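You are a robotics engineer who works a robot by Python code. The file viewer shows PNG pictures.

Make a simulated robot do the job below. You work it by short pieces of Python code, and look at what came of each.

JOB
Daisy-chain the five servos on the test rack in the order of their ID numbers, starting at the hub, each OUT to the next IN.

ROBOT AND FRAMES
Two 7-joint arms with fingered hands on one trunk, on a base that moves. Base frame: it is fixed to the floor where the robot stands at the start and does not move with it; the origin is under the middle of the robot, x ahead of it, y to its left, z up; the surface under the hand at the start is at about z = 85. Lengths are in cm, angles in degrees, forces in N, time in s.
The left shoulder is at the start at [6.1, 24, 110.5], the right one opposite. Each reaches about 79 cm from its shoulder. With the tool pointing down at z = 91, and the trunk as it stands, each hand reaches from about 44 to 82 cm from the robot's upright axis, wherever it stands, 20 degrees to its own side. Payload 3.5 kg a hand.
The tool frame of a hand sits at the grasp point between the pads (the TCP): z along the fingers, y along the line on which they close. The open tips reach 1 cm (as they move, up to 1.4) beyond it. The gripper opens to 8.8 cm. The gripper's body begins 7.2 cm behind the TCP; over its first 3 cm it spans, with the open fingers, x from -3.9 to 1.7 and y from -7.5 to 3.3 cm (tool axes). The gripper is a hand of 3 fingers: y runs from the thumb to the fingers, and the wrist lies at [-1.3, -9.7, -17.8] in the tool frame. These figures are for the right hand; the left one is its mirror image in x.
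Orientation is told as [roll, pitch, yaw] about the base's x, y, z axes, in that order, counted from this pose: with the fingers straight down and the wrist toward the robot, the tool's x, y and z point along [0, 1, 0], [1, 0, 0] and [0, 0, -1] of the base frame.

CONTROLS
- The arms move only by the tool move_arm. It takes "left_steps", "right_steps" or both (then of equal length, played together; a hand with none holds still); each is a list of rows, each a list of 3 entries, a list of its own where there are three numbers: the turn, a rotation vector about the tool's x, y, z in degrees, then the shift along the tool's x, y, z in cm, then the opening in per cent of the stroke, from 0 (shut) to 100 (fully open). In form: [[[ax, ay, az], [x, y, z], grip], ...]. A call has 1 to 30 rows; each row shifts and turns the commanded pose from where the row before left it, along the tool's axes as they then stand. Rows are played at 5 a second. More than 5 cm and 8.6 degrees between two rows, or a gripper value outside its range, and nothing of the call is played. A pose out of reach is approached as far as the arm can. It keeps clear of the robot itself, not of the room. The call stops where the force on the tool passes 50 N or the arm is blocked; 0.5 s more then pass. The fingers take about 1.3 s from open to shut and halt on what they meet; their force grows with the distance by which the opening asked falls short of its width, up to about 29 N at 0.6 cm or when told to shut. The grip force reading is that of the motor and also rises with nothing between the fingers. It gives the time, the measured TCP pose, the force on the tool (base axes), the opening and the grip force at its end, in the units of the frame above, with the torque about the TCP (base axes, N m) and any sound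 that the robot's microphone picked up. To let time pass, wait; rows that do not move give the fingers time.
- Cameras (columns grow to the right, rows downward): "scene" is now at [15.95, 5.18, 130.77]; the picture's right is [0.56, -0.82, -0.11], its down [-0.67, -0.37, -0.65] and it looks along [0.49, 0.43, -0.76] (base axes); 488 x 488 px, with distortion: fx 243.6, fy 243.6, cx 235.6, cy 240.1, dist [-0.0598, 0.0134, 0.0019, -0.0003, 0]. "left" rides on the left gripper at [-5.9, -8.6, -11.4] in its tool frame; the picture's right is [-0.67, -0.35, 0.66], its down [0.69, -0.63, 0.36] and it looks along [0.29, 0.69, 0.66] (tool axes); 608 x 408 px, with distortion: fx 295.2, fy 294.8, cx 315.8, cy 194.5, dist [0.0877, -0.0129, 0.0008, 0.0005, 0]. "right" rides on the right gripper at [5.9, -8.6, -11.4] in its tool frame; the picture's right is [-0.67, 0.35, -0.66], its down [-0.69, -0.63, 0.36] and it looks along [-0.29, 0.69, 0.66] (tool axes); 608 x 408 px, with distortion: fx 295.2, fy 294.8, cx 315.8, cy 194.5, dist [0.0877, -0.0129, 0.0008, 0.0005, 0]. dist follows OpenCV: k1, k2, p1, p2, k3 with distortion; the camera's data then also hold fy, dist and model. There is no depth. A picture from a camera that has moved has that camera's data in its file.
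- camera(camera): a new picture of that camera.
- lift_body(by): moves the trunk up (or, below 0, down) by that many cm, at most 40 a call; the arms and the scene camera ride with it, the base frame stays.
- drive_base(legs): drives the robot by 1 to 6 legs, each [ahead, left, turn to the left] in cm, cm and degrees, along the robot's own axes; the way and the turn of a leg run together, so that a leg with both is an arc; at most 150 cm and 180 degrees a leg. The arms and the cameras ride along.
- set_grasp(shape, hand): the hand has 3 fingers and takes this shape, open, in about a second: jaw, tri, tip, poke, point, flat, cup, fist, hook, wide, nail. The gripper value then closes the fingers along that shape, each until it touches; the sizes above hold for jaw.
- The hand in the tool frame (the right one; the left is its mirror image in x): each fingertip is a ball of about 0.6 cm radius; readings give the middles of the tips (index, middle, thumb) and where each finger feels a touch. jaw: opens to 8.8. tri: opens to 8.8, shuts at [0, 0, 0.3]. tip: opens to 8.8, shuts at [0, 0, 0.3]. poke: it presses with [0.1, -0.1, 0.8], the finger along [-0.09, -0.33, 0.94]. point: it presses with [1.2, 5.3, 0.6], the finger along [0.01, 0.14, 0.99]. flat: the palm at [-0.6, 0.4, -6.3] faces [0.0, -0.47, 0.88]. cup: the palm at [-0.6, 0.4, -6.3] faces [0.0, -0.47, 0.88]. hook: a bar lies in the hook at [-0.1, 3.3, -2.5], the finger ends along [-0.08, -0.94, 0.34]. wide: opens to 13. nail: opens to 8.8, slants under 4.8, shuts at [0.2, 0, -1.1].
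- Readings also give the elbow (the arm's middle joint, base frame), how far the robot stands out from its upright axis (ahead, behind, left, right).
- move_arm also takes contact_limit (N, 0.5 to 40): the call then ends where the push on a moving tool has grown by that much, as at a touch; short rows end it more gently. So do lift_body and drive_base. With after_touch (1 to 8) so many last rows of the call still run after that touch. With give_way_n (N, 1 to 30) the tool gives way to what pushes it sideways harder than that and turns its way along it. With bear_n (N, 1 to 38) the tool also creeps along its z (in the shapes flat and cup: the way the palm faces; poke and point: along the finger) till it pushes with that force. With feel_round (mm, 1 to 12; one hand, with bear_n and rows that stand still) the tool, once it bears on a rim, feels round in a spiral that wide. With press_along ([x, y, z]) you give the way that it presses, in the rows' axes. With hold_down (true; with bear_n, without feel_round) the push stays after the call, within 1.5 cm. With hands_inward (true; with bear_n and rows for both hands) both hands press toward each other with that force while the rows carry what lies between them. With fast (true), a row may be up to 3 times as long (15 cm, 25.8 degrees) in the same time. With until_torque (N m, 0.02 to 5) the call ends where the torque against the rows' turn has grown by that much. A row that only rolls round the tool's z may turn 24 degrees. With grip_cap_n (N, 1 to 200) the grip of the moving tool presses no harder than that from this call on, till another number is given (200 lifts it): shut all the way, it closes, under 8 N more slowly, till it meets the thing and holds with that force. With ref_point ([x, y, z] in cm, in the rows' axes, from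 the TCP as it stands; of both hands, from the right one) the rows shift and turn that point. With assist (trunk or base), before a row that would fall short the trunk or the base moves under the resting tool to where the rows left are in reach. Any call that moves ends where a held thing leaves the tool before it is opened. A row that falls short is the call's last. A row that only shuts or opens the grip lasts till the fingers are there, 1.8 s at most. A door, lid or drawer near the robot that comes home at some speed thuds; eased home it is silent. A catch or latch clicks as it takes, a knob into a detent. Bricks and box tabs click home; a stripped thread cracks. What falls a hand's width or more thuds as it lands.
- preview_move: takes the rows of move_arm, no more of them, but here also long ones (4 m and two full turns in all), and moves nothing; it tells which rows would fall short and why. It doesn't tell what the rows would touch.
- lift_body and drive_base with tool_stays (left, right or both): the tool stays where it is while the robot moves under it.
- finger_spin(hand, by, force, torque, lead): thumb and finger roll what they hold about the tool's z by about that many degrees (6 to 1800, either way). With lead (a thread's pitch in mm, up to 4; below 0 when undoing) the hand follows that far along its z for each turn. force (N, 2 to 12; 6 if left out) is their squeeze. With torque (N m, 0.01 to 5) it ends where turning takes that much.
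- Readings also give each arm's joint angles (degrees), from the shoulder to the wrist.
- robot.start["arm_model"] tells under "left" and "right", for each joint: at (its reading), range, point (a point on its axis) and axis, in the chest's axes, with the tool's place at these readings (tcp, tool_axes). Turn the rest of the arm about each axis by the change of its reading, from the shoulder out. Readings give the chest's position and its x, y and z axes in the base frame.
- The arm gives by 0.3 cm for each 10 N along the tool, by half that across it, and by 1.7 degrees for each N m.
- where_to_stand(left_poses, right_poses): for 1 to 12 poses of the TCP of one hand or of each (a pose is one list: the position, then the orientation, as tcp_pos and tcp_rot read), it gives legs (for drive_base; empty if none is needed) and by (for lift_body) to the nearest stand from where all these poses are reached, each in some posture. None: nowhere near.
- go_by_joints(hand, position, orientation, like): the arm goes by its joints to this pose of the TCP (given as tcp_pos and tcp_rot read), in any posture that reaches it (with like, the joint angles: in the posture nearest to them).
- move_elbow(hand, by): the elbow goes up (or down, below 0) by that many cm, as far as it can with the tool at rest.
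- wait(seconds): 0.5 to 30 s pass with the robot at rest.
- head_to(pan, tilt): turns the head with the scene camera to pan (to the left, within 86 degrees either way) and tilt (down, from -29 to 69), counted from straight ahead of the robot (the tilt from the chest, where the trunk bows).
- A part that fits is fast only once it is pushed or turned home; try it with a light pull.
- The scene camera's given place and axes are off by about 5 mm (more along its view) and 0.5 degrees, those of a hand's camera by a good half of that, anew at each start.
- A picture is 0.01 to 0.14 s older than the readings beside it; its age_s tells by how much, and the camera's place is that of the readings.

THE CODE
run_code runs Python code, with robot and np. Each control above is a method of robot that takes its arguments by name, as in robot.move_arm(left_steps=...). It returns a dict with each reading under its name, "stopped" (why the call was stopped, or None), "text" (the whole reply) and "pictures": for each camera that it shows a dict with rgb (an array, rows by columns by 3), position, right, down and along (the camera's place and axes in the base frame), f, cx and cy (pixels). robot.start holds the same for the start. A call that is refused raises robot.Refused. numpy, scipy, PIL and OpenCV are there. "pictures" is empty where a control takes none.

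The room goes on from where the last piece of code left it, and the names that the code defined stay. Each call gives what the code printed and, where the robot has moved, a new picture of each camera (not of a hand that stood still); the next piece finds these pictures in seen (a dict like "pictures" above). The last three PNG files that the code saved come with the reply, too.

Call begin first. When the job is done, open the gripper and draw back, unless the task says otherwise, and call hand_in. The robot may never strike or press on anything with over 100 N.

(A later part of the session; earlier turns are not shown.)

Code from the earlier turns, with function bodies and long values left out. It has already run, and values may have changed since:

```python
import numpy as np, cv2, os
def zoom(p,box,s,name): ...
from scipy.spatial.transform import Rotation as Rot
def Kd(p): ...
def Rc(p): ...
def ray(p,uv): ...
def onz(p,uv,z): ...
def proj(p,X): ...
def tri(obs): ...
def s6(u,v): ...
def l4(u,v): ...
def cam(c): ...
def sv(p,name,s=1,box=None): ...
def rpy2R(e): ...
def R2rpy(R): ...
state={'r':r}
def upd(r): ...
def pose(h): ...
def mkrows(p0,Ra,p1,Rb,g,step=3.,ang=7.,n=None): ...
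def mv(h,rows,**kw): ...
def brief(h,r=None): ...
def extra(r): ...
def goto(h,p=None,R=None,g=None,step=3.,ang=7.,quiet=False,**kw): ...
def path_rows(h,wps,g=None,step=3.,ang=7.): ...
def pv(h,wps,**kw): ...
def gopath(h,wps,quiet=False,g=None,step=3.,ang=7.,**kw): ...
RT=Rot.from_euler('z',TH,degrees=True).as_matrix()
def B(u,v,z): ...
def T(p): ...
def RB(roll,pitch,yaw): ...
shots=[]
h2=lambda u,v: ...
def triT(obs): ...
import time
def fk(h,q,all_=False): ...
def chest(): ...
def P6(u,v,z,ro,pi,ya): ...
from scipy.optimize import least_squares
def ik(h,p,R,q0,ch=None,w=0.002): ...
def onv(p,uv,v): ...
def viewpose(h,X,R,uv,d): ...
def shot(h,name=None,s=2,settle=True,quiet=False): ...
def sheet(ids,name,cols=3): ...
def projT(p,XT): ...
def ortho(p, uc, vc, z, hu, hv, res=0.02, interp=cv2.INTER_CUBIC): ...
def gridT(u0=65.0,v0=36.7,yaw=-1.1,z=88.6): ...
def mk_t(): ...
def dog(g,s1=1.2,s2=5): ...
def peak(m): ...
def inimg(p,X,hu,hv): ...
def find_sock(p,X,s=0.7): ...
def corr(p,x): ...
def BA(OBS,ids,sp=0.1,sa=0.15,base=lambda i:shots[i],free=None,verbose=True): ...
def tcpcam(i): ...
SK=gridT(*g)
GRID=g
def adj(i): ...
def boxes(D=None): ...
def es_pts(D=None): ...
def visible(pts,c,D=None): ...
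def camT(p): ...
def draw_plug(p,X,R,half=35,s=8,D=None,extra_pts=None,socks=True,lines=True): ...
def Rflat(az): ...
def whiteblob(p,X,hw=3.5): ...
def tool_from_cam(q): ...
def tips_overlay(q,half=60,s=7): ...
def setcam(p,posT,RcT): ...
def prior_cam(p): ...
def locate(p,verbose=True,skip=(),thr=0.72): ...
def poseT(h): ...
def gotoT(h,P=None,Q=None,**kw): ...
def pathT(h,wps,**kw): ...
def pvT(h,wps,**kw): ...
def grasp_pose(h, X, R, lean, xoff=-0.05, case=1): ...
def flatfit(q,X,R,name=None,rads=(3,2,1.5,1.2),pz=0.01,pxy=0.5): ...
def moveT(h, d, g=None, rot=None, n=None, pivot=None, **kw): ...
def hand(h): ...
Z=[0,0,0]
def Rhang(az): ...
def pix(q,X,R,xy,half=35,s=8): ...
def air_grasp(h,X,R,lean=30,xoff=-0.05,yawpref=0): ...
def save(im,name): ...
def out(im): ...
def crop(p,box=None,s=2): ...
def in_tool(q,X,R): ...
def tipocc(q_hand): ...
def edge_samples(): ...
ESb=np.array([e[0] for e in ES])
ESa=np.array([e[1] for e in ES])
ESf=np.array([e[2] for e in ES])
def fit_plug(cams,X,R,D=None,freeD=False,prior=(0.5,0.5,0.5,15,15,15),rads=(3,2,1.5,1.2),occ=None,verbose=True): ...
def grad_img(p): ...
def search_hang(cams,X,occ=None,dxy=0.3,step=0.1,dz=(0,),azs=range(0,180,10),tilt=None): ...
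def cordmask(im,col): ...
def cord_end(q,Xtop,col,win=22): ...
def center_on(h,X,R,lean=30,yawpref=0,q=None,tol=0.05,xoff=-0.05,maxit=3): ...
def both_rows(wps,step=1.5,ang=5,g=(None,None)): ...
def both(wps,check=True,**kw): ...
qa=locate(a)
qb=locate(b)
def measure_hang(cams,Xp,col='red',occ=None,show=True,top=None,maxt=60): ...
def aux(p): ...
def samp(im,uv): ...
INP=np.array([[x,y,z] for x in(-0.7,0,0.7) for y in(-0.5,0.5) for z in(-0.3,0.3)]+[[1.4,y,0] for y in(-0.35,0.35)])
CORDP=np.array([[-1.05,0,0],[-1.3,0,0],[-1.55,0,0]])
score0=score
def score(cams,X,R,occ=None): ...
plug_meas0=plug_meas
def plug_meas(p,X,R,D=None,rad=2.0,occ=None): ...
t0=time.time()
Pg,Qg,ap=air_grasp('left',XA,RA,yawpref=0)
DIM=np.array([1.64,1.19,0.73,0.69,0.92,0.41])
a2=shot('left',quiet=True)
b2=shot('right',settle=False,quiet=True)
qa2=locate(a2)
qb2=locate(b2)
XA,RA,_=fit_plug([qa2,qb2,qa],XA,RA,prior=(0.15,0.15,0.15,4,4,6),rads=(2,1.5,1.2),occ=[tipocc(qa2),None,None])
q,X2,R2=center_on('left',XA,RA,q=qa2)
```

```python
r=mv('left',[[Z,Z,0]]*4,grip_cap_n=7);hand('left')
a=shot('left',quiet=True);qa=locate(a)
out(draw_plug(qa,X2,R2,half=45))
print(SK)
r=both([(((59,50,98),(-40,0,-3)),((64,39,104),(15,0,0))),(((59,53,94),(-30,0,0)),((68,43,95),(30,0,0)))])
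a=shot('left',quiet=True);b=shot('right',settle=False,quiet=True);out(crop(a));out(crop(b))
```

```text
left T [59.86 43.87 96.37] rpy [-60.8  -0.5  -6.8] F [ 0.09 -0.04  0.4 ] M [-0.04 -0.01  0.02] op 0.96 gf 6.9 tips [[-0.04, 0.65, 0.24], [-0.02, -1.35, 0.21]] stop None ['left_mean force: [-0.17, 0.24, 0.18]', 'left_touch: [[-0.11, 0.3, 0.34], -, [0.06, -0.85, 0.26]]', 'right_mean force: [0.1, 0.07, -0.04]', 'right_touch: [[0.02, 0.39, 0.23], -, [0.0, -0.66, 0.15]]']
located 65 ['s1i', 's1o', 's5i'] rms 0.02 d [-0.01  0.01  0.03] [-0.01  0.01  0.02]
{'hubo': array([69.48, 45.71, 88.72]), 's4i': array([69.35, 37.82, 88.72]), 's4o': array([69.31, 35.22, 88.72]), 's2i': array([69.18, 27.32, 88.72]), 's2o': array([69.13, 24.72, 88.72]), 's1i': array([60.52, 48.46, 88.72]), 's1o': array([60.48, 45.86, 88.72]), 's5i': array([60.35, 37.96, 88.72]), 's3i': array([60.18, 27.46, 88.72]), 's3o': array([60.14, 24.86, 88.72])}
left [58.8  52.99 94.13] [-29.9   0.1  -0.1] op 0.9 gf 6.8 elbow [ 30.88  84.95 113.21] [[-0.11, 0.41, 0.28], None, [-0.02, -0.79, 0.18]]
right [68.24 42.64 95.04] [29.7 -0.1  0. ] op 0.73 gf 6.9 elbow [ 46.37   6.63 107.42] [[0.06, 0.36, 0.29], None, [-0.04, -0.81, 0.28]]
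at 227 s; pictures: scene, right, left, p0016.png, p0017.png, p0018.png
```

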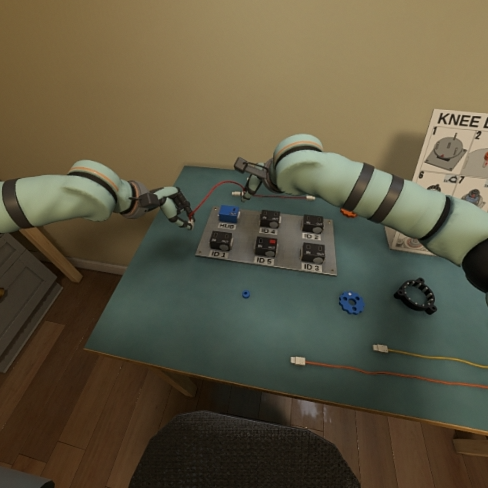

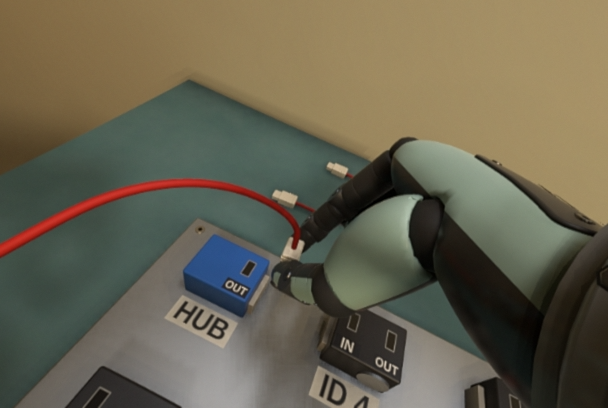

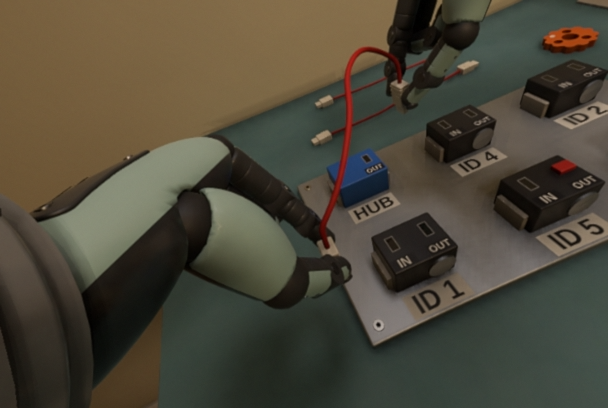

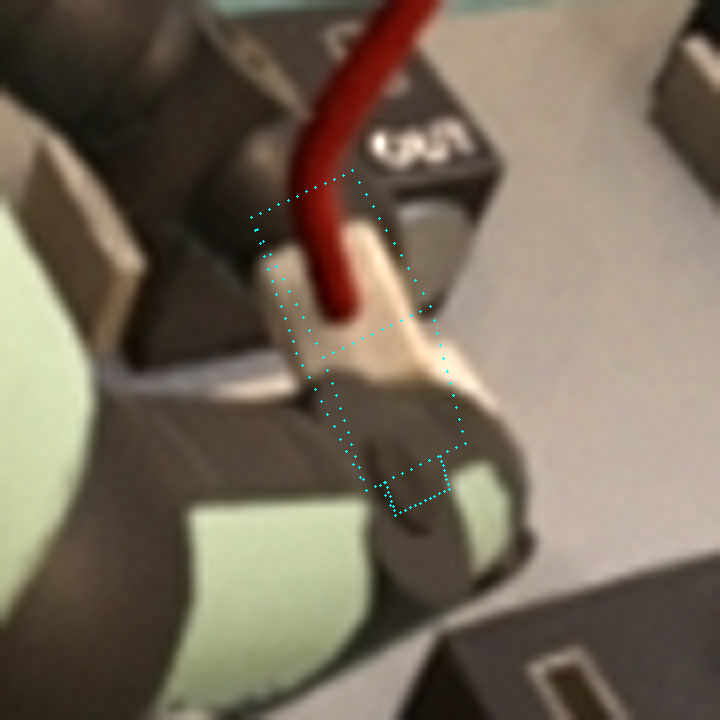

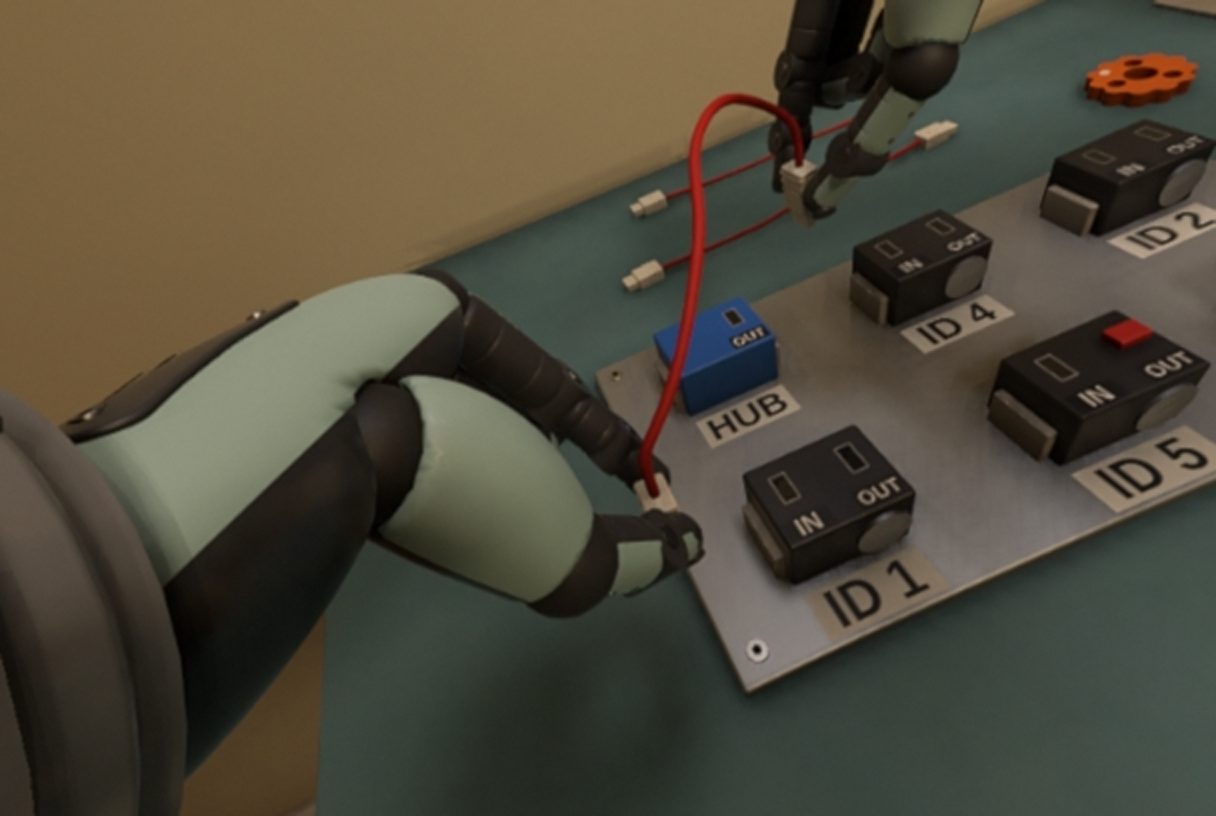

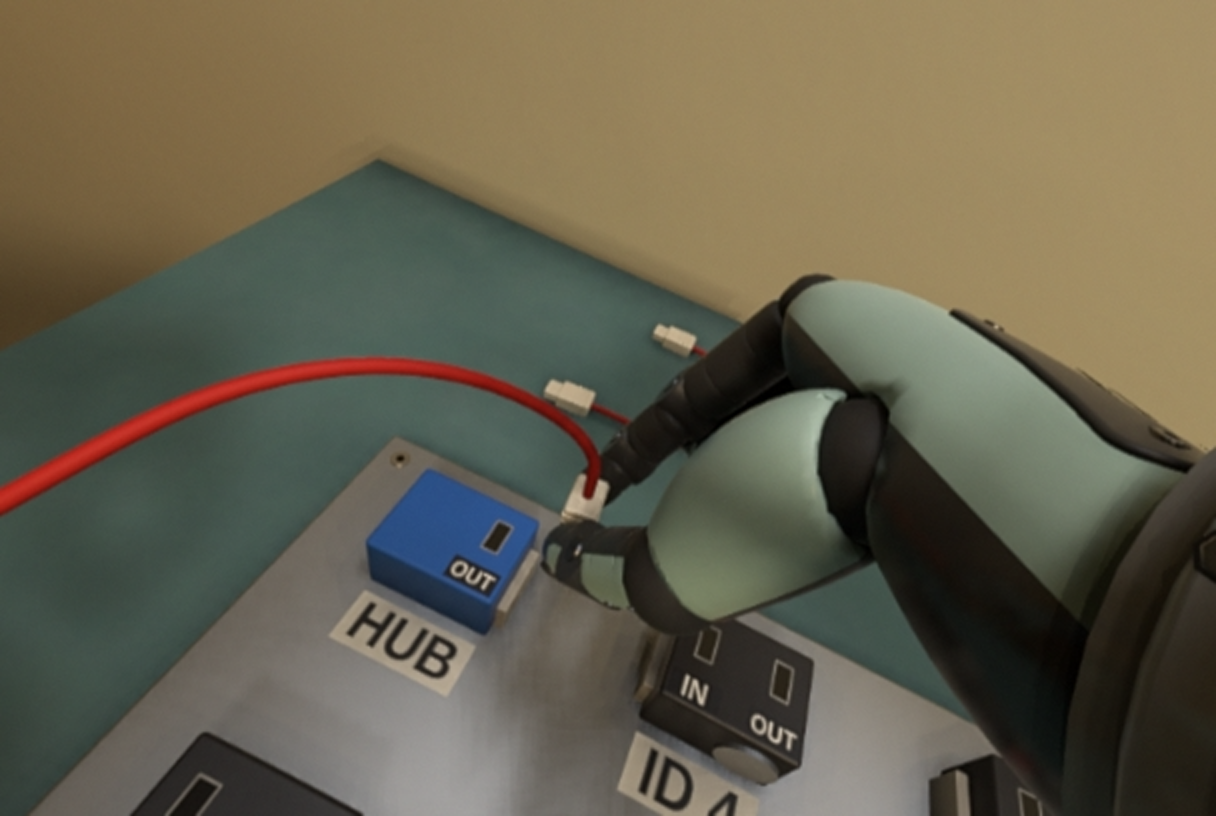

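```python
def inhand_nom(h,lean=30):
    a=np.radians(lean);s=-1 if h=='right' else 1
    n=np.array([s*np.sin(a),0,np.cos(a)]);w=np.array([0,1.,0])
    return np.array([0,-0.2,0.3])+0.05*n,np.c_[n,w,np.cross(n,w)]
IH={h:inhand_nom(h) for h in('left','right')}
RS=Rhang(GRID[2]);TIP=DIM[0]/2+DIM[3]
def tool_for(h,S,gap,R=None):
    R=RS if R is None else R;x,Ri=IH[h];Q=R@Ri.T;X=S+[0,0,gap]-R[:,0]*TIP
    return X-Q@x,Q
Pr,Qr=tool_for('right',SK['hubo'],1.0);print(Pr,R2rpy(Qr))
r=both([(((69,55.5,92),(-25,0,-25)),(Pr,Qr))])
a=shot('left',quiet=True);b=shot('right',settle=False,quiet=True);qa=locate(a);qb=locate(b);out(crop(a))
def plug_world(q):
    P,Q=tool_from_cam(q);x,Ri=IH[q['h']];return P+Q@x,Q@Ri
Xw,Rw=plug_world(qb)
out(np.hstack([draw_plug(q,Xw,Rw,half=40) for q in (qa,qb)]))
```

```text
[69.67 45.56 91.54] [30.    0.   -0.93]
left [69.   55.49 92.  ] [-25.2  -0.1 -25.1] op 0.9 gf 7.0 elbow [ 37.67  79.56 109.38] [[-0.05, 0.28, 0.27], None, [0.04, -0.82, 0.18]]
right [69.62 45.6  91.53] [30.1 -0.3 -1.1] op 0.72 gf 6.6 elbow [ 46.29   9.86 105.55] [[0.01, 0.33, 0.31], None, [-0.04, -0.71, 0.21]]
located 68 ['hubo', 's1i'] rms 0.00 d [0.03 0.01 0.02] [ 0.02 -0.01  0.  ]
located 69 ['s4i', 's4o'] rms 0.01 d [ 0.07  0.   -0.01] [ 0.02 -0.01 -0.02]
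at 229 s; pictures: scene, right, left, p0019.png, p0020.png
```

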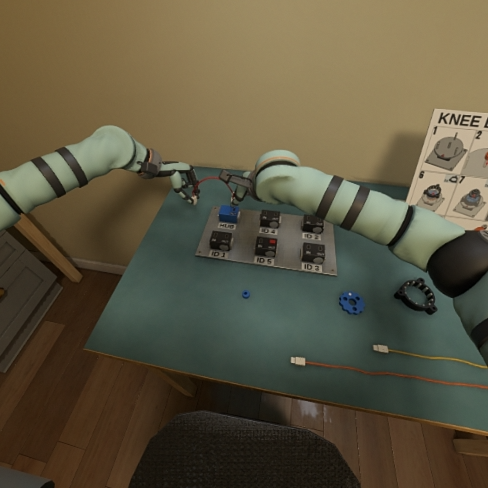

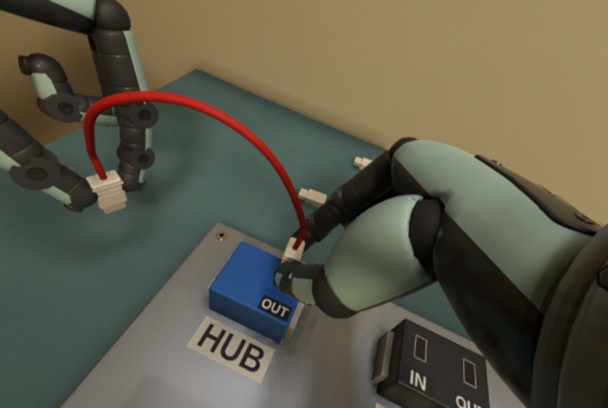

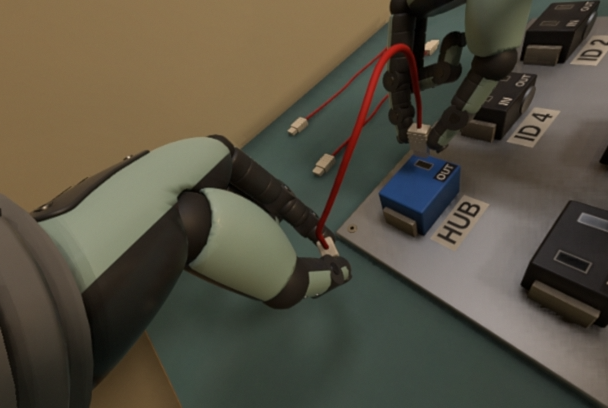

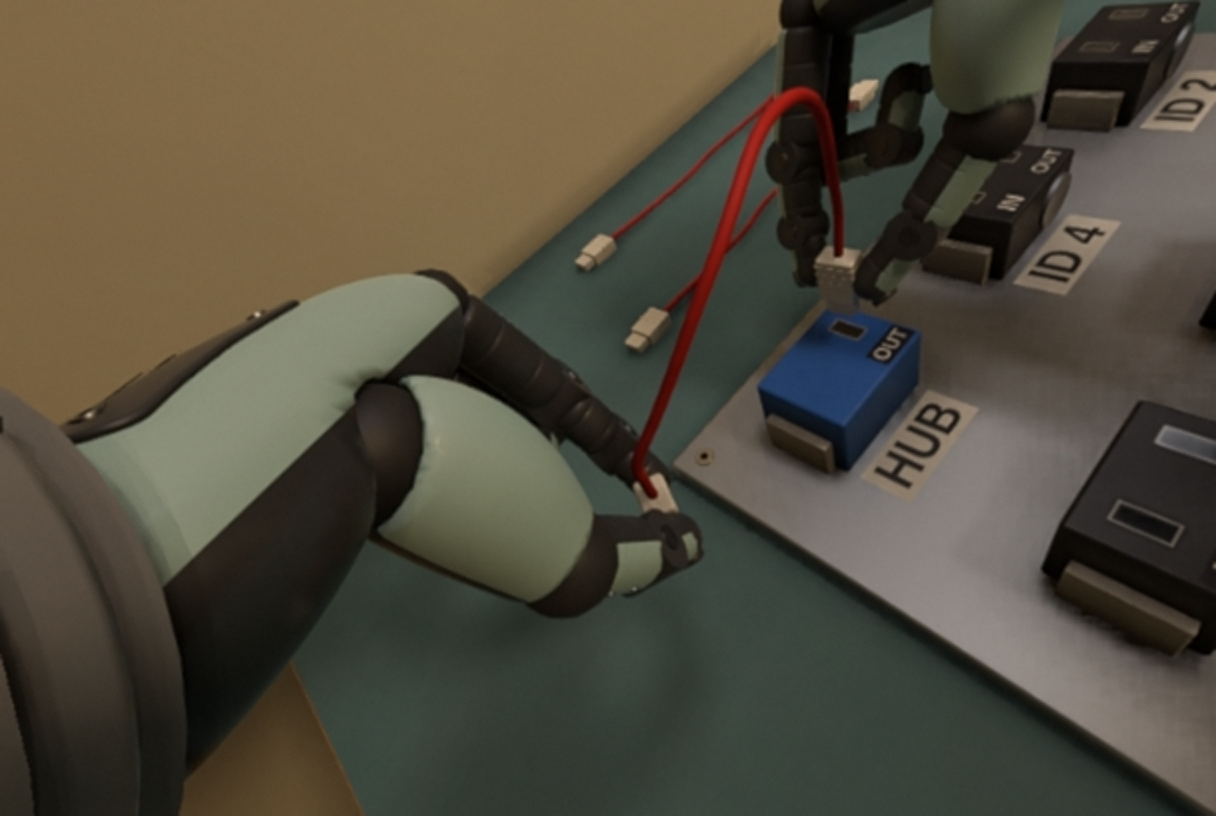

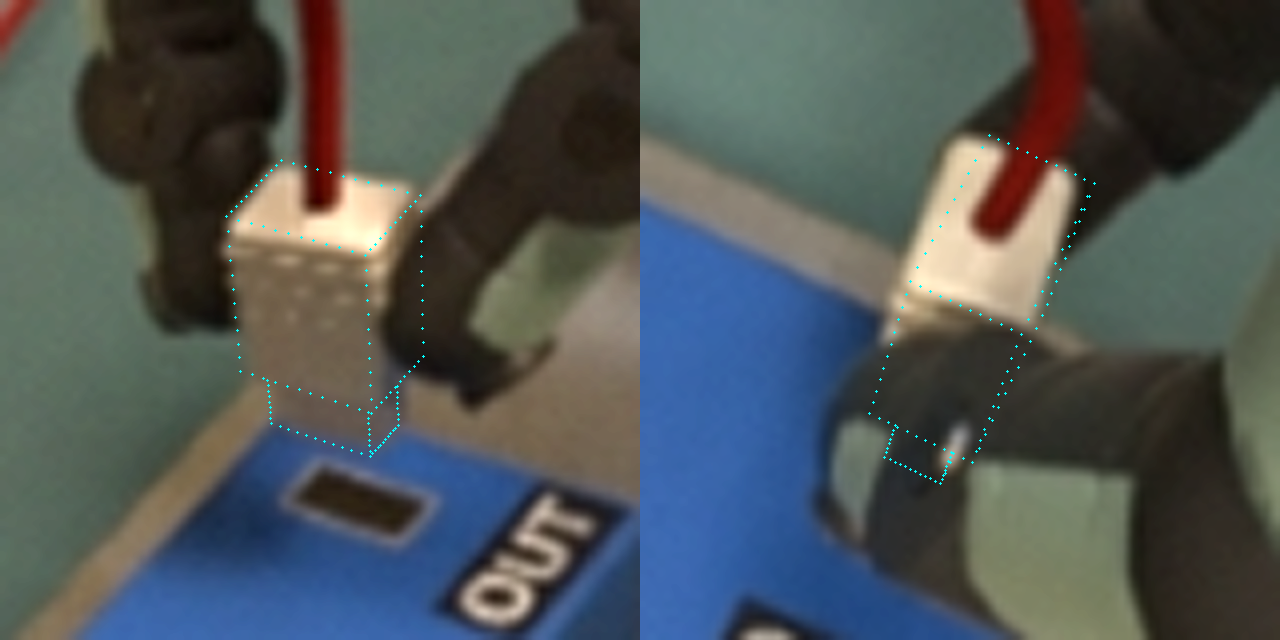

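```python
def fit_held(h,qh,qo,prior=(0.12,0.12,0.12,6,4,6),show=True,update=True,rads=(2.5,2,1.5,1.2),S=None,half=36):
    Xw,Rw=plug_world(qh);oc=tipocc(qh)
    cams=[qo,qh] if qo is not None else [qh]
    X,R,_=fit_plug(cams,Xw,Rw,prior=prior,occ=oc,rads=rads)
    if update: IH[h]=in_tool(qh,X,R)
    x,Ri=in_tool(qh,X,R)
    print('in hand',x,'lean %.1f'%np.degrees(np.arctan2(abs(Ri[0,0]),Ri[2,0])),'nose y %.1f'%np.degrees(np.arcsin(Ri[1,0])))
    if S is not None:
        Rt=RS if R[:,1]@RS[:,1]>0 else RS@np.diag([1,-1,-1])
        print('tip - socket',X+R[:,0]*TIP-S,'turn needed',np.degrees(Rot.from_matrix(Rt@R.T).as_rotvec()))
    if show: out(np.hstack([draw_plug(q,X,R,half=half) for q in cams]+[draw_plug(cams[0],X,R,half=half,lines=False)]))
    return X,R
X,R=fit_held('right',qb,qa,S=SK['hubo'])
XL,RL=fit_held('left',qa,qb,prior=(0.15,0.15,0.15,12,6,8),rads=(4,3,2,1.5,1.2))
```

```text
plug [69.56 45.83 91.21] nose [-0.02 -0.04 -1.  ] wide [ 0.99  0.1  -0.02] n [32, 8] medres 0.09 sd [0.02 0.02 0.02 1.02 0.83 1.8 ] 
in hand [-0.04 -0.21  0.36] lean 32.5 nose y -1.4
tip - socket [0.05 0.05 0.99] turn needed [ 2.26 -1.25 -6.9 ]
plug [68.79 55.54 91.4 ] nose [ 0.03  0.07 -1.  ] wide [ 0.87 -0.49 -0.01] n [38, 12] medres 0.23 sd [0.01 0.01 0.02 0.39 0.35 1.26] 
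in hand [ 0.13 -0.29  0.39] lean 29.6 nose y -0.6
at 229 s; pictures: p0021.png, p0022.png
```

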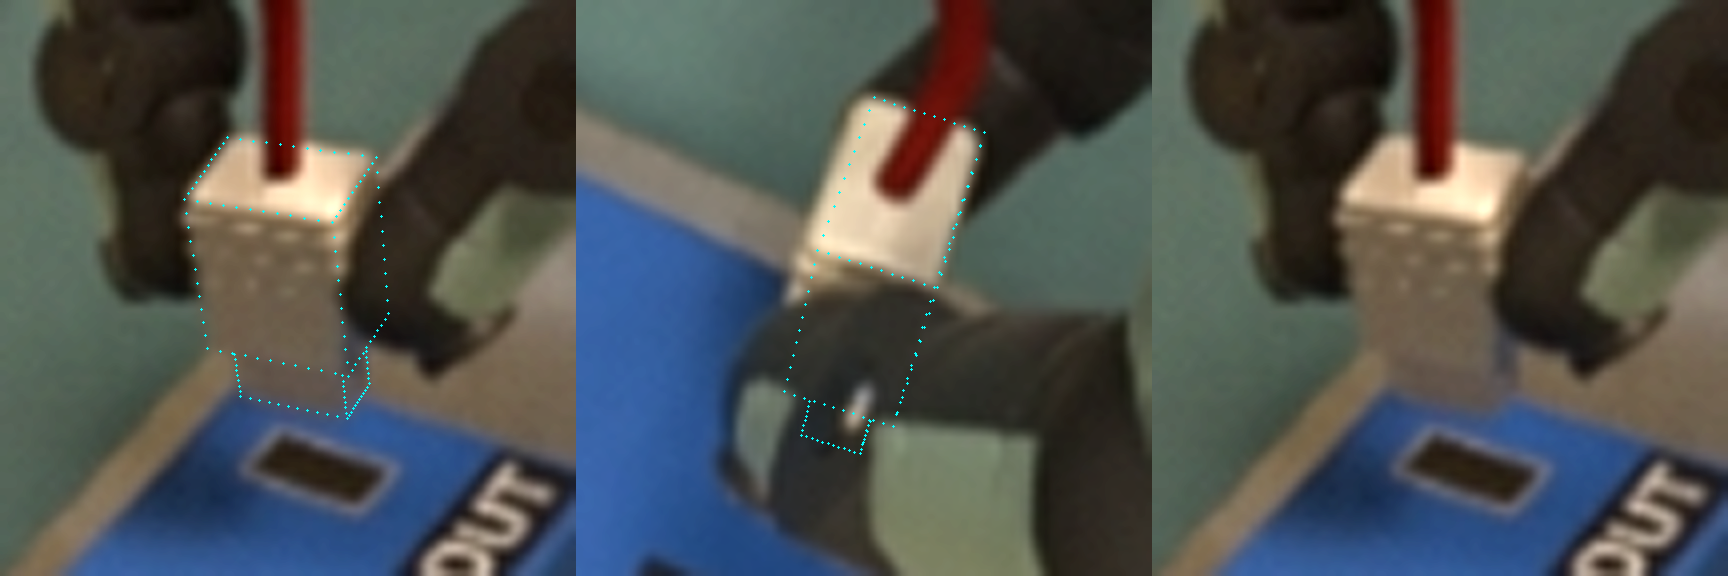

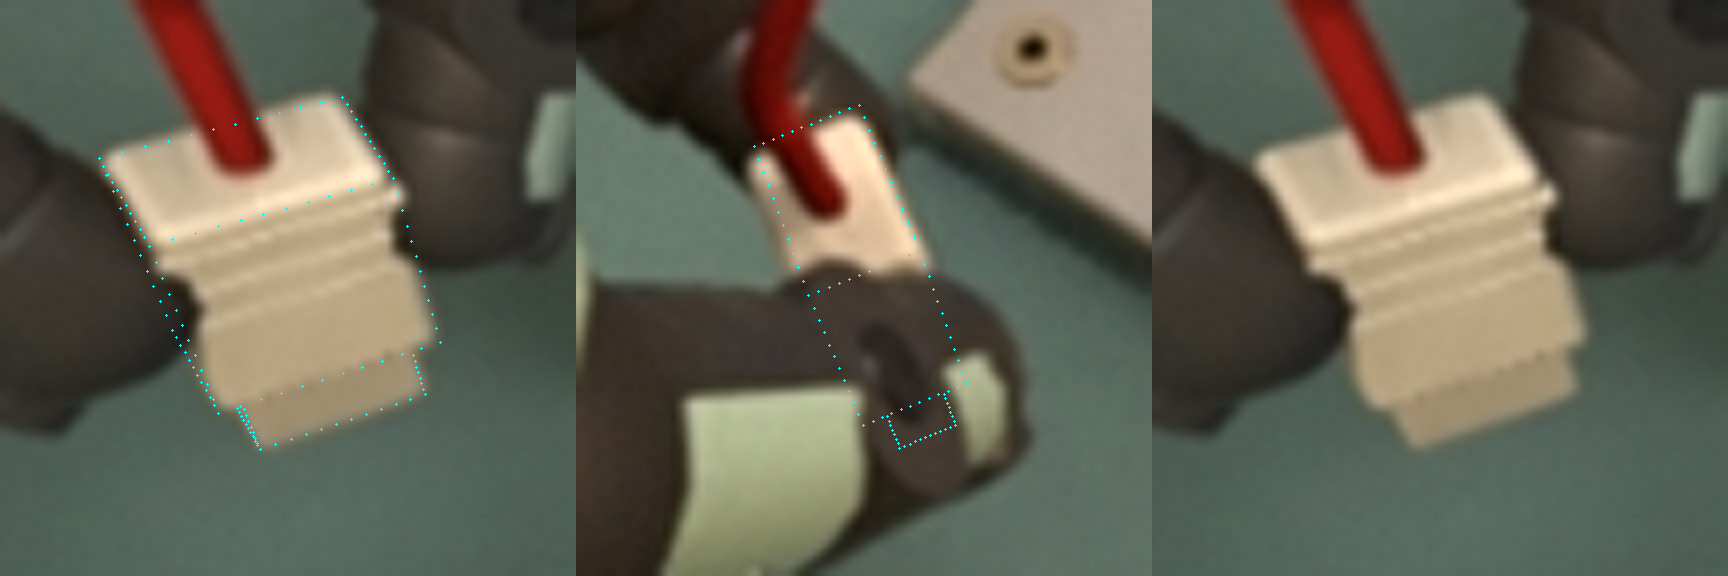

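```python
def plug_meas(p,X,R,D=None,rad=2.0,occ=None):
    pts=es_pts(D);c=R.T@(camT(p)-X);vis=visible(pts,c,D);W=pts@R.T+X
    if occ is not None: vis&=~occ(p,W)
    uv=projT(p,W);t=projT(p,W+0.02*R.T[ESa])-uv;tl=np.linalg.norm(t,axis=1);t/=tl[:,None];nrm=np.c_[-t[:,1],t[:,0]]
    bx=boxes(D);cen=projT(p,np.array([(b[0]+b[1])/2 for b in bx])@R.T+X)
    nrm*=np.sign(((uv-cen[ESb])*nrm).sum(1)+1e-9)[:,None]   # outward
    im=p['rgb'].astype(np.float32);H,Wd=im.shape[:2];ss=np.arange(-rad-.5,rad+.51,0.125);res=[];cd=aux(p)[2]
    for k in np.where(vis)[0]:
        if not(5<uv[k,0]<Wd-6 and 5<uv[k,1]<H-6): continue
        oth=np.where(vis&(abs(t@t[k])>0.93))[0];dn=(uv[oth]-uv[k])@nrm[k];dt=(uv[oth]-uv[k])@t[k]
        same=(ESb[oth]==ESb[k])&(ESa[oth]==ESa[k])&((ESf[oth]==ESf[k]).sum(1)>=2)
        near=dn[~same&(abs(dt)<2.5)]
        if ((near>0.1)&(near<1.6)).any(): continue
        wt=0.6 if ((near<=0.1)&(near>-1.6)).any() else 1.0
        near=near[abs(near)>=1.6];prof=0
        for a in(-0.6,0,0.6):
            q=uv[k]+a*t[k]+ss[:,None]*nrm[k]
            prof=prof+cv2.remap(im,q[:,0:1].astype(np.float32),q[:,1:2].astype(np.float32),cv2.INTER_CUBIC)[:,0]/3
        gr=np.linalg.norm(prof[8:]-prof[:-8],axis=1);s=ss[4:-4];ok=np.ones(len(s),bool)
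        for dnn in near: ok&=abs(s)<abs(s-dnn)
        cand=[j for j in range(1,len(s)-1) if ok[j] and gr[j]>=gr[j-1] and gr[j]>=gr[j+1] and gr[j]>8]
        if not cand: continue
        j=max(cand,key=lambda j:gr[j]*np.exp(-0.5*(s[j]/rad)**2))
        w=np.clip(gr[max(j-6,0):j+7]-0.6*gr[j],0,None);sj=(w*s[max(j-6,0):j+7]).sum()/w.sum();m=uv[k]+sj*nrm[k]
        if cd[int(round(m[1])),int(round(m[0]))]: continue
        res.append((k,m,nrm[k],wt*min(1,gr[j]/25)))
    return res
def tipocc(q_hand):
    P,Q=tool_from_cam(q_hand);tips=np.array(q_hand['rd'][q_hand['h']+'_fingertips']);balls=[]
    for t,dv,rs in((tips[0],np.array([0,0.3,-0.95]),(0.5,0.5,0.55,0.6,0.6,0.6)),(tips[2],np.array([0,-0.62,-0.78]),(0.56,0.6,0.72,0.72,0.7,0.8))):
        for k,rr in zip((0,0.5,1,1.6,2.3,3),rs): balls.append((P+Q@(t+dv*k),rr))
    def occ(p,W):
        c=camT(p);d=W-c;Ld=np.linalg.norm(d,axis=1);d=d/Ld[:,None];o=np.zeros(len(W),bool)
        for b,rr in balls:
            t=np.clip(d@(b-c),0,Ld);o|=np.linalg.norm(c+d*t[:,None]-b,axis=1)<rr
        return o
    return occ
def draw_meas(p,X,R,occ,half=36,s=8):
    im=draw_plug(p,X,R,half,s);c=projT(p,X+R[:,0]*0.4)[0];x0,y0=int(c[0]-half),int(c[1]-half)
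    for m in plug_meas(p,X,R,None,1.5,occ): cv2.circle(im,tuple(int(round(a)) for a in ((m[1]-[x0,y0]+.5)*s-.5)),2,(255,0,255),-1)
    return im
IH['right']=inhand_nom('right')
X,R=fit_held('right',qb,qa,S=SK['hubo'],show=False,rads=(3,2.5,2,1.5,1.2))
XL,RL=fit_held('left',qa,qb,prior=(0.15,0.15,0.15,12,6,8),show=False)
out(np.vstack([np.hstack([draw_meas(q,X,R,tipocc(qb)) for q in(qa,qb)]),np.hstack([draw_meas(q,XL,RL,tipocc(qa)) for q in(qb,qa)])]))
```

```text
plug [69.5  45.91 91.3 ] nose [-0.01 -0.05 -1.  ] wide [ 0.99  0.11 -0.02] n [36, 12] medres 0.10 sd [0.01 0.01 0.02 0.78 0.63 1.42] 
in hand [ 0.07 -0.27  0.32] lean 33.0 nose y -0.9
tip - socket [0.01 0.12 1.07] turn needed [ 2.75 -0.77 -7.25]
plug [68.79 55.56 91.39] nose [ 0.04  0.07 -1.  ] wide [ 0.85 -0.52 -0.  ] n [35, 11] medres 0.22 sd [0.01 0.01 0.02 0.44 0.42 1.57] 
in hand [ 0.15 -0.29  0.4 ] lean 29.6 nose y 0.0
at 229 s; pictures: p0023.png
```

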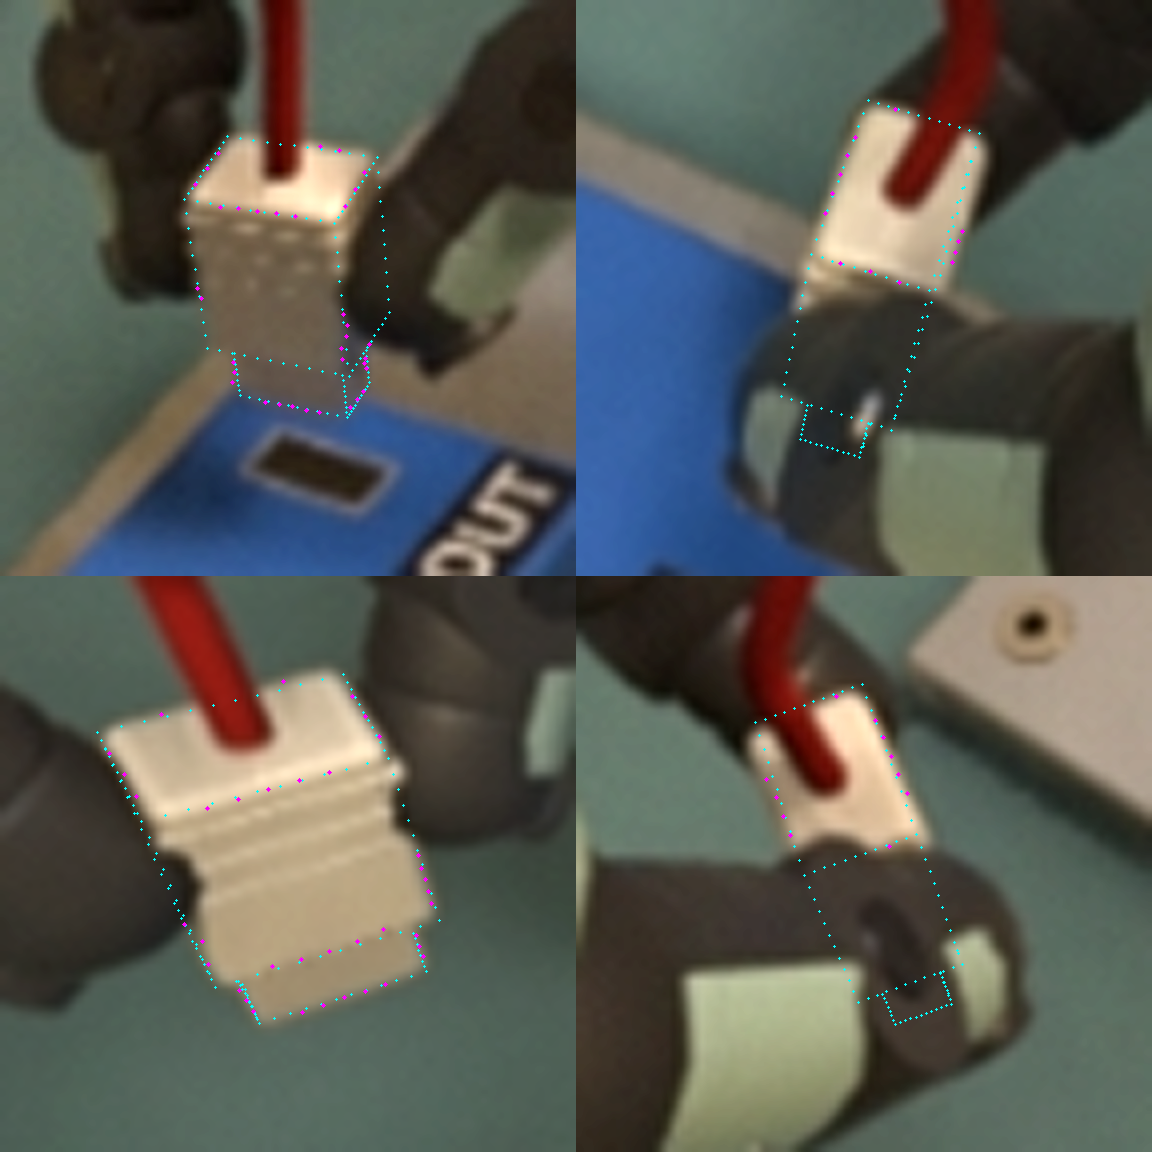

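```python
def other(h): return 'left' if h=='right' else 'right'
def look(h,S=None,show=True,skip=(),prior=(0.08,0.08,0.08,3,2,3),rads=(2,1.5,1.2)):
    a=shot(other(h),quiet=True);b=shot(h,settle=False,quiet=True)
    qo=locate(a,False,skip=skip);qh=locate(b,False,skip=skip);print('sockets seen',qo['nobs'],qh['nobs'])
    X,R=fit_held(h,qh,qo,S=S,show=show,prior=prior,rads=rads);return X,R,qh,qo
def align(h,X,R,S,gap,turn=True,n=None,gain=1.0):
    tip=X+R[:,0]*TIP;Rt=RS if R[:,1]@RS[:,1]>0 else RS@np.diag([1,-1,-1])
    rv=np.degrees(Rot.from_matrix(Rt@R.T).as_rotvec())*gain if turn else None
    P,Q=poseT(h);x,Ri=IH[h];piv=P+Q@(x+Ri[:,0]*TIP)
    d=S+[0,0,gap]-tip
    n=n or max(2,int(np.linalg.norm(d)/0.6)+1,int(np.linalg.norm(rv)/3)+1 if turn else 0)
    return moveT(h,d,rot=rv,pivot=piv,n=n)
S=SK['hubo']
r=align('right',X,R,S,0.35);hand('right')
X,R,qh,qo=look('right',S,skip=('hubo',))
```

```text
right T [69.82 45.51 90.94] rpy [33.  -0.7 -8.4] F [ 0.23 -1.06  0.3 ] M [-0.   -0.03 -0.01] op 0.71 gf 7.5 tips [[0.11, 0.78, 0.4], [0.0, -1.09, 0.15]] stop None ['left_touch: [[-0.16, 0.46, 0.35], -, [-0.07, -0.69, 0.3]]', 'right_touch: [[-0.03, 0.42, 0.32], -, [-0.05, -0.75, 0.33]]']
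sockets seen 1 1
plug [69.48 45.84 90.67] nose [-0.02  0.04 -1.  ] wide [ 1.   -0.03 -0.02] n [40, 9] medres 0.11 sd [0.01 0.01 0.02 0.52 0.48 1.19] 
in hand [ 0.11 -0.27  0.38] lean 30.8 nose y -2.1
tip - socket [-0.02  0.19  0.45] turn needed [-2.4  -1.16  0.87]
at 231 s; pictures: scene, right, p0024.png
```

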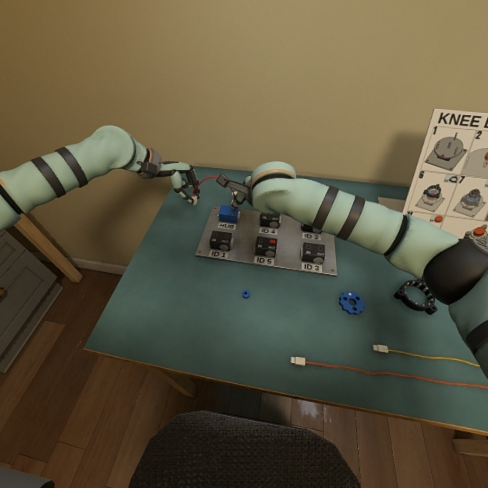

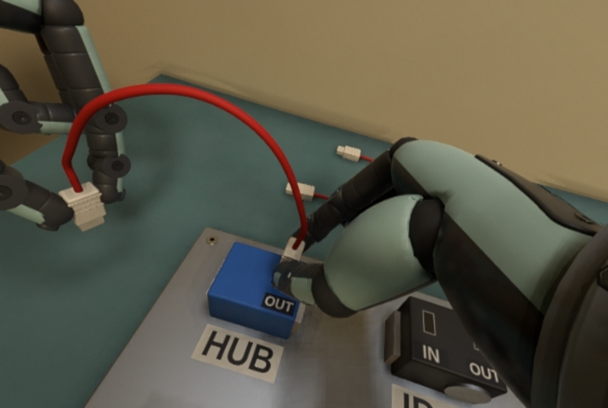

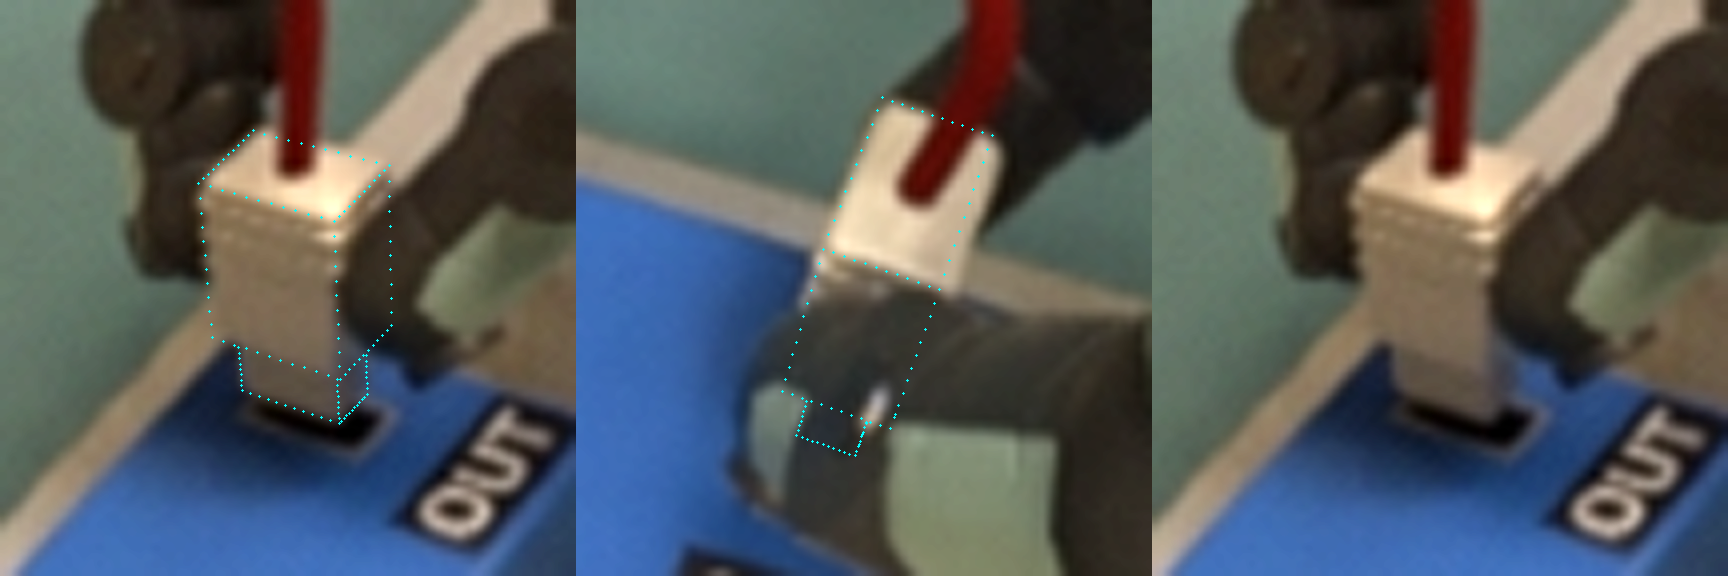

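```python
Rz_=Rot.from_euler('z',GRID[2],degrees=True).as_matrix()
cal=[adj(i) for i in range(7,25)]
HANDM={}
def handmask(h):
    if h not in HANDM:
        m=np.zeros((408,608),np.uint8)
        poly=np.array([(0,190),(120,150),(215,128),(245,140),(290,175),(335,220),(335,255),(366,270),(362,300),(310,320),(255,322),(190,280),(100,390),(95,408),(0,408)])
        if h=='right': poly=np.c_[622-poly[:,0],poly[:,1]+3]
        cv2.fillPoly(m,[poly.astype(np.int32)],1);HANDM[h]=m
    return HANDM[h]
def free(q,X,hu,hv):
    if not inimg(q,X,hu,hv): return False
    uv=projT(q,[X+[a*hu,b*hv,0] for a in(-1,0,1) for b in(-1,0,1)]).astype(int)
    return not handmask(q['h'])[uv[:,1],uv[:,0]].any()
def gray(o): return np.sqrt(o.astype(np.float32)[...,0]+4)*16
# plate height from label agreement
def stack(X,hu,hv,res=0.025):
    o=[];w=[]
    for q in cal:
        if free(q,X,hu,hv):
            d=camT(q)-X;g_=dog(gray(ortho(q,*X,hu,hv,res)),1,8);o.append(g_/g_.std());w.append((d[2]/np.linalg.norm(d)**3)**2)
    return np.array(o),np.array(w)
for z in np.arange(85.3,86.0,0.1):
    X=np.array([GRID[0],GRID[1],z])+Rz_@np.array([0.5,0,0]);o,w=stack(X,0.9,1.9);print(round(z,2),len(o),round(float(o.mean(0).std()),3),end=' | ')
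im=[ortho(q,GRID[0]-1,GRID[1],85.62,9,16,0.04) for q in (cal[1],cal[12])];out(np.hstack(im))
```

```text
85.3 15 0.487 | 85.4 15 0.544 | 85.5 15 0.623 | 85.6 15 0.733 | 85.7 15 0.865 | 85.8 15 0.972 | 85.9 15 0.985 | 86.0 15 0.889 |
at 231 s; pictures: p0025.png
```

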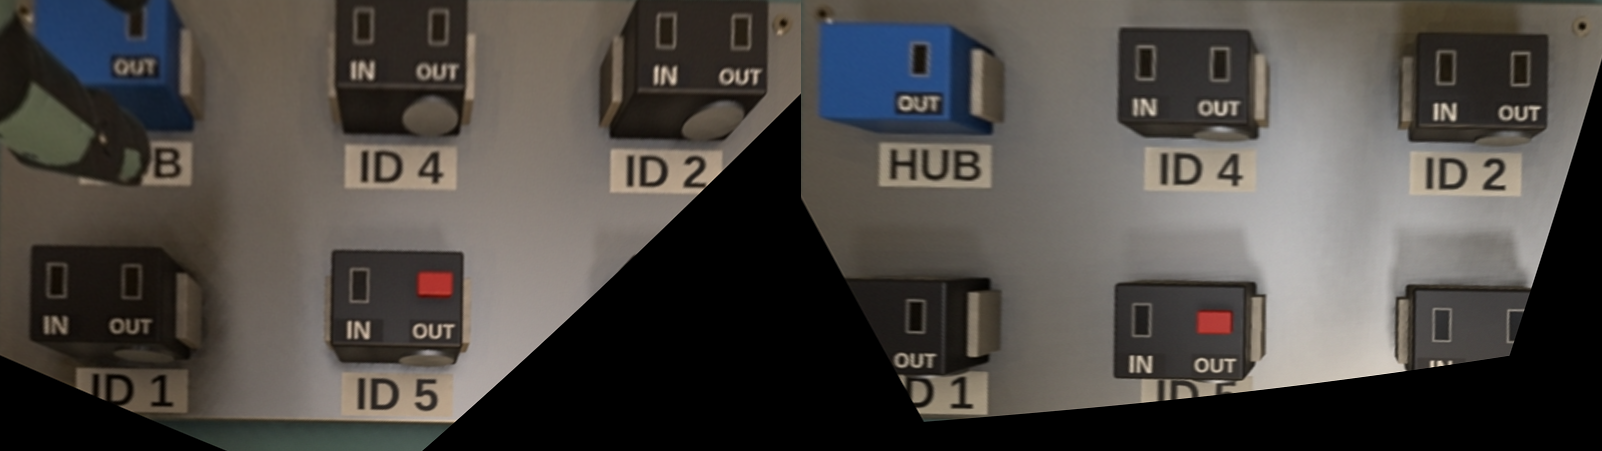

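```python
FR=0.025
def bestz(X,hu,hv,zs):
    v=[stack(np.r_[X[:2],z],hu,hv)[0].mean(0).std() for z in zs];c=np.polyfit(zs,v,2);return -c[1]/2/c[0]
C0=np.array([GRID[0],GRID[1],0])
zl=bestz(C0+Rz_@np.array([1.55,0,0]),0.7,1.7,np.arange(85.76,85.97,0.04))
zt=np.mean([bestz(SK[n]+Rz_@np.array([-1.55,0,0]),0.4,0.7,np.arange(88.64,88.85,0.04)) for n in('s4o','s5i','s1o','s2i')]);print(zl,zt)
FEAT={}
def addf(n,X,hu,hv):
    o,w=stack(X,hu+0.3,hv+0.3,FR)
    if len(o)<2: print('few',n);return
    med=np.median(o,0);c=np.array([np.corrcoef(a[12:-12,12:-12].ravel(),med[12:-12,12:-12].ravel())[0,1] for a in o]);k=c>0.85
    if k.sum()<1: print('bad',n);return
    t=(o[k]*w[k,None,None]).sum(0)/w[k].sum();FEAT[n]=(X,hu,hv,t[12:-12,12:-12].astype(np.float32))
for n,X in list(SK.items())+[('s5o',SK['s5i']+Rz_@np.array([0,-2.6,0]))]:
    addf('t'+n,np.r_[(X+Rz_@np.array([-1.55,0,0]))[:2],zt],0.4,0.75 if n[-1]=='o' else 0.55)
for a in(1.55,-7.45):
    for b in(10.5,0,-10.5):
        for o in(0.9,-0.9): addf(f'L{a}_{b}_{o}',C0+Rz_@np.array([a,b+o,zl]),0.65,0.85)
def find_feat(q,n,s=0.35):
    X,hu,hv,t=FEAT[n]
    if not free(q,X,hu,hv): return None,0
    g_=dog(gray(ortho(q,*X,hu+s+0.2,hv+s+0.2,FR)),1,8)[8:-8,8:-8]
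    d,mx=peak(cv2.matchTemplate(g_,t,cv2.TM_CCOEFF_NORMED))
    if d is None: return None,mx
    return projT(q,X+np.array([-d[1]*FR,-d[0]*FR,0]))[0],mx
def locate(p,verbose=True,skip=(),thr=0.75):
    q0=prior_cam(p);obs=[]
    for n,X in SK.items():
        if n in skip or not free(q0,X,0.6,0.35): continue
        uv,mx=find_sock(q0,X,0.45)
        if uv is not None and mx>thr: obs.append((n,uv,X))
    for n in FEAT:
        uv,mx=find_feat(q0,n)
        if uv is not None and mx>0.88: obs.append((n,uv,FEAT[n][0]))
    if not obs:
        if verbose: print('nothing seen')
        q0['nobs']=0;return q0
    Xs=[o[2] for o in obs];U=np.array([o[1] for o in obs])
    def f(x):
        e=((projT(corr(q0,x),Xs)-U)/0.1).ravel();e=np.sign(e)*2*np.sqrt(np.log1p((e/2)**2));return np.r_[e,x/np.r_[[0.08]*3,[0.1]*3]]
    s0=least_squares(lambda x:np.r_[((projT(corr(q0,x),Xs)-U)/0.3).ravel(),x/np.r_[[0.08]*3,[0.1]*3]],np.zeros(6))
    s=least_squares(f,s0.x);q=corr(q0,s.x);q['nobs']=len(obs)
    if verbose: print('located',p['i'],len(obs),'rms %.2f'%np.sqrt(((projT(q,Xs)-U)**2).mean()),'d',T(Rc(q)@s.x[:3]),s.x[3:])
    return q
for i in (66,67,68,69,70,71): locate(shots[i])
# ribs
def boxes(D=None):
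    D=DIM if D is None else D
    return [(np.array([-D[0]/2,-D[1]/2,-D[2]/2]),np.array([D[0]/2,D[1]/2,D[2]/2])),(np.array([D[0]/2,-D[4]/2,-D[5]/2]),np.array([D[0]/2+D[3],D[4]/2,D[5]/2])),
            (np.array([-D[0]/2+0.15,-D[1]/2-0.035,-D[2]/2-0.035]),np.array([0.06,D[1]/2+0.035,D[2]/2+0.035]))]
ES=edge_samples()
for ax,o in((1,2),(2,1)):
    for s1 in(0,1):
        for t in np.linspace(0.25,0.75,{1:5,2:3}[ax]):
            f=np.zeros(3);f[ax]=t;f[o]=s1;ES.append((2,ax,f))
ESb=np.array([e[0] for e in ES]);ESa=np.array([e[1] for e in ES]);ESf=np.array([e[2] for e in ES])
DIM=np.array([1.64,1.19,0.72,0.69,0.92,0.41])
qo=locate(shots[70],skip=('hubo',));qh=locate(shots[71],skip=('hubo',))
X,R=fit_held('right',qh,qo,S=S,show=False,prior=(0.1,0.1,0.1,3,2,3),rads=(2,1.5,1.2))
out(np.hstack([draw_meas(q,X,R,tipocc(qh)) for q in(qo,qh)]))
```

```text
85.8628822880891 88.71612828007369
located 66 19 rms 0.04 d [-0.03  0.02 -0.  ] [-0.02 -0.04  0.  ]
located 67 8 rms 0.02 d [ 0.02  0.04 -0.05] [-0.01 -0.03 -0.04]
located 68 8 rms 0.04 d [ 0.07 -0.01  0.06] [-0.06  0.05  0.1 ]
located 69 5 rms 0.02 d [ 0.06 -0.    0.01] [ 0.03 -0.05 -0.05]
located 70 8 rms 0.07 d [ 0.06 -0.01  0.05] [-0.06  0.04  0.09]
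located 71 5 rms 0.02 d [-0.01 -0.03 -0.07] [-0.02  0.02  0.05]
located 70 8 rms 0.07 d [ 0.06 -0.01  0.05] [-0.06  0.04  0.09]
located 71 5 rms 0.02 d [-0.01 -0.03 -0.07] [-0.02  0.02  0.05]
plug [69.52 45.79 90.62] nose [-0.02  0.05 -1.  ] wide [ 1.   -0.03 -0.02] n [49, 16] medres 0.12 sd [0.01 0.02 0.02 0.52 0.49 1.24] 
in hand [ 0.08 -0.26  0.37] lean 30.5 nose y -2.1
tip - socket [0.01 0.15 0.4 ] turn needed [-2.67 -1.04  1.09]
at 231 s; pictures: p0026.png
```

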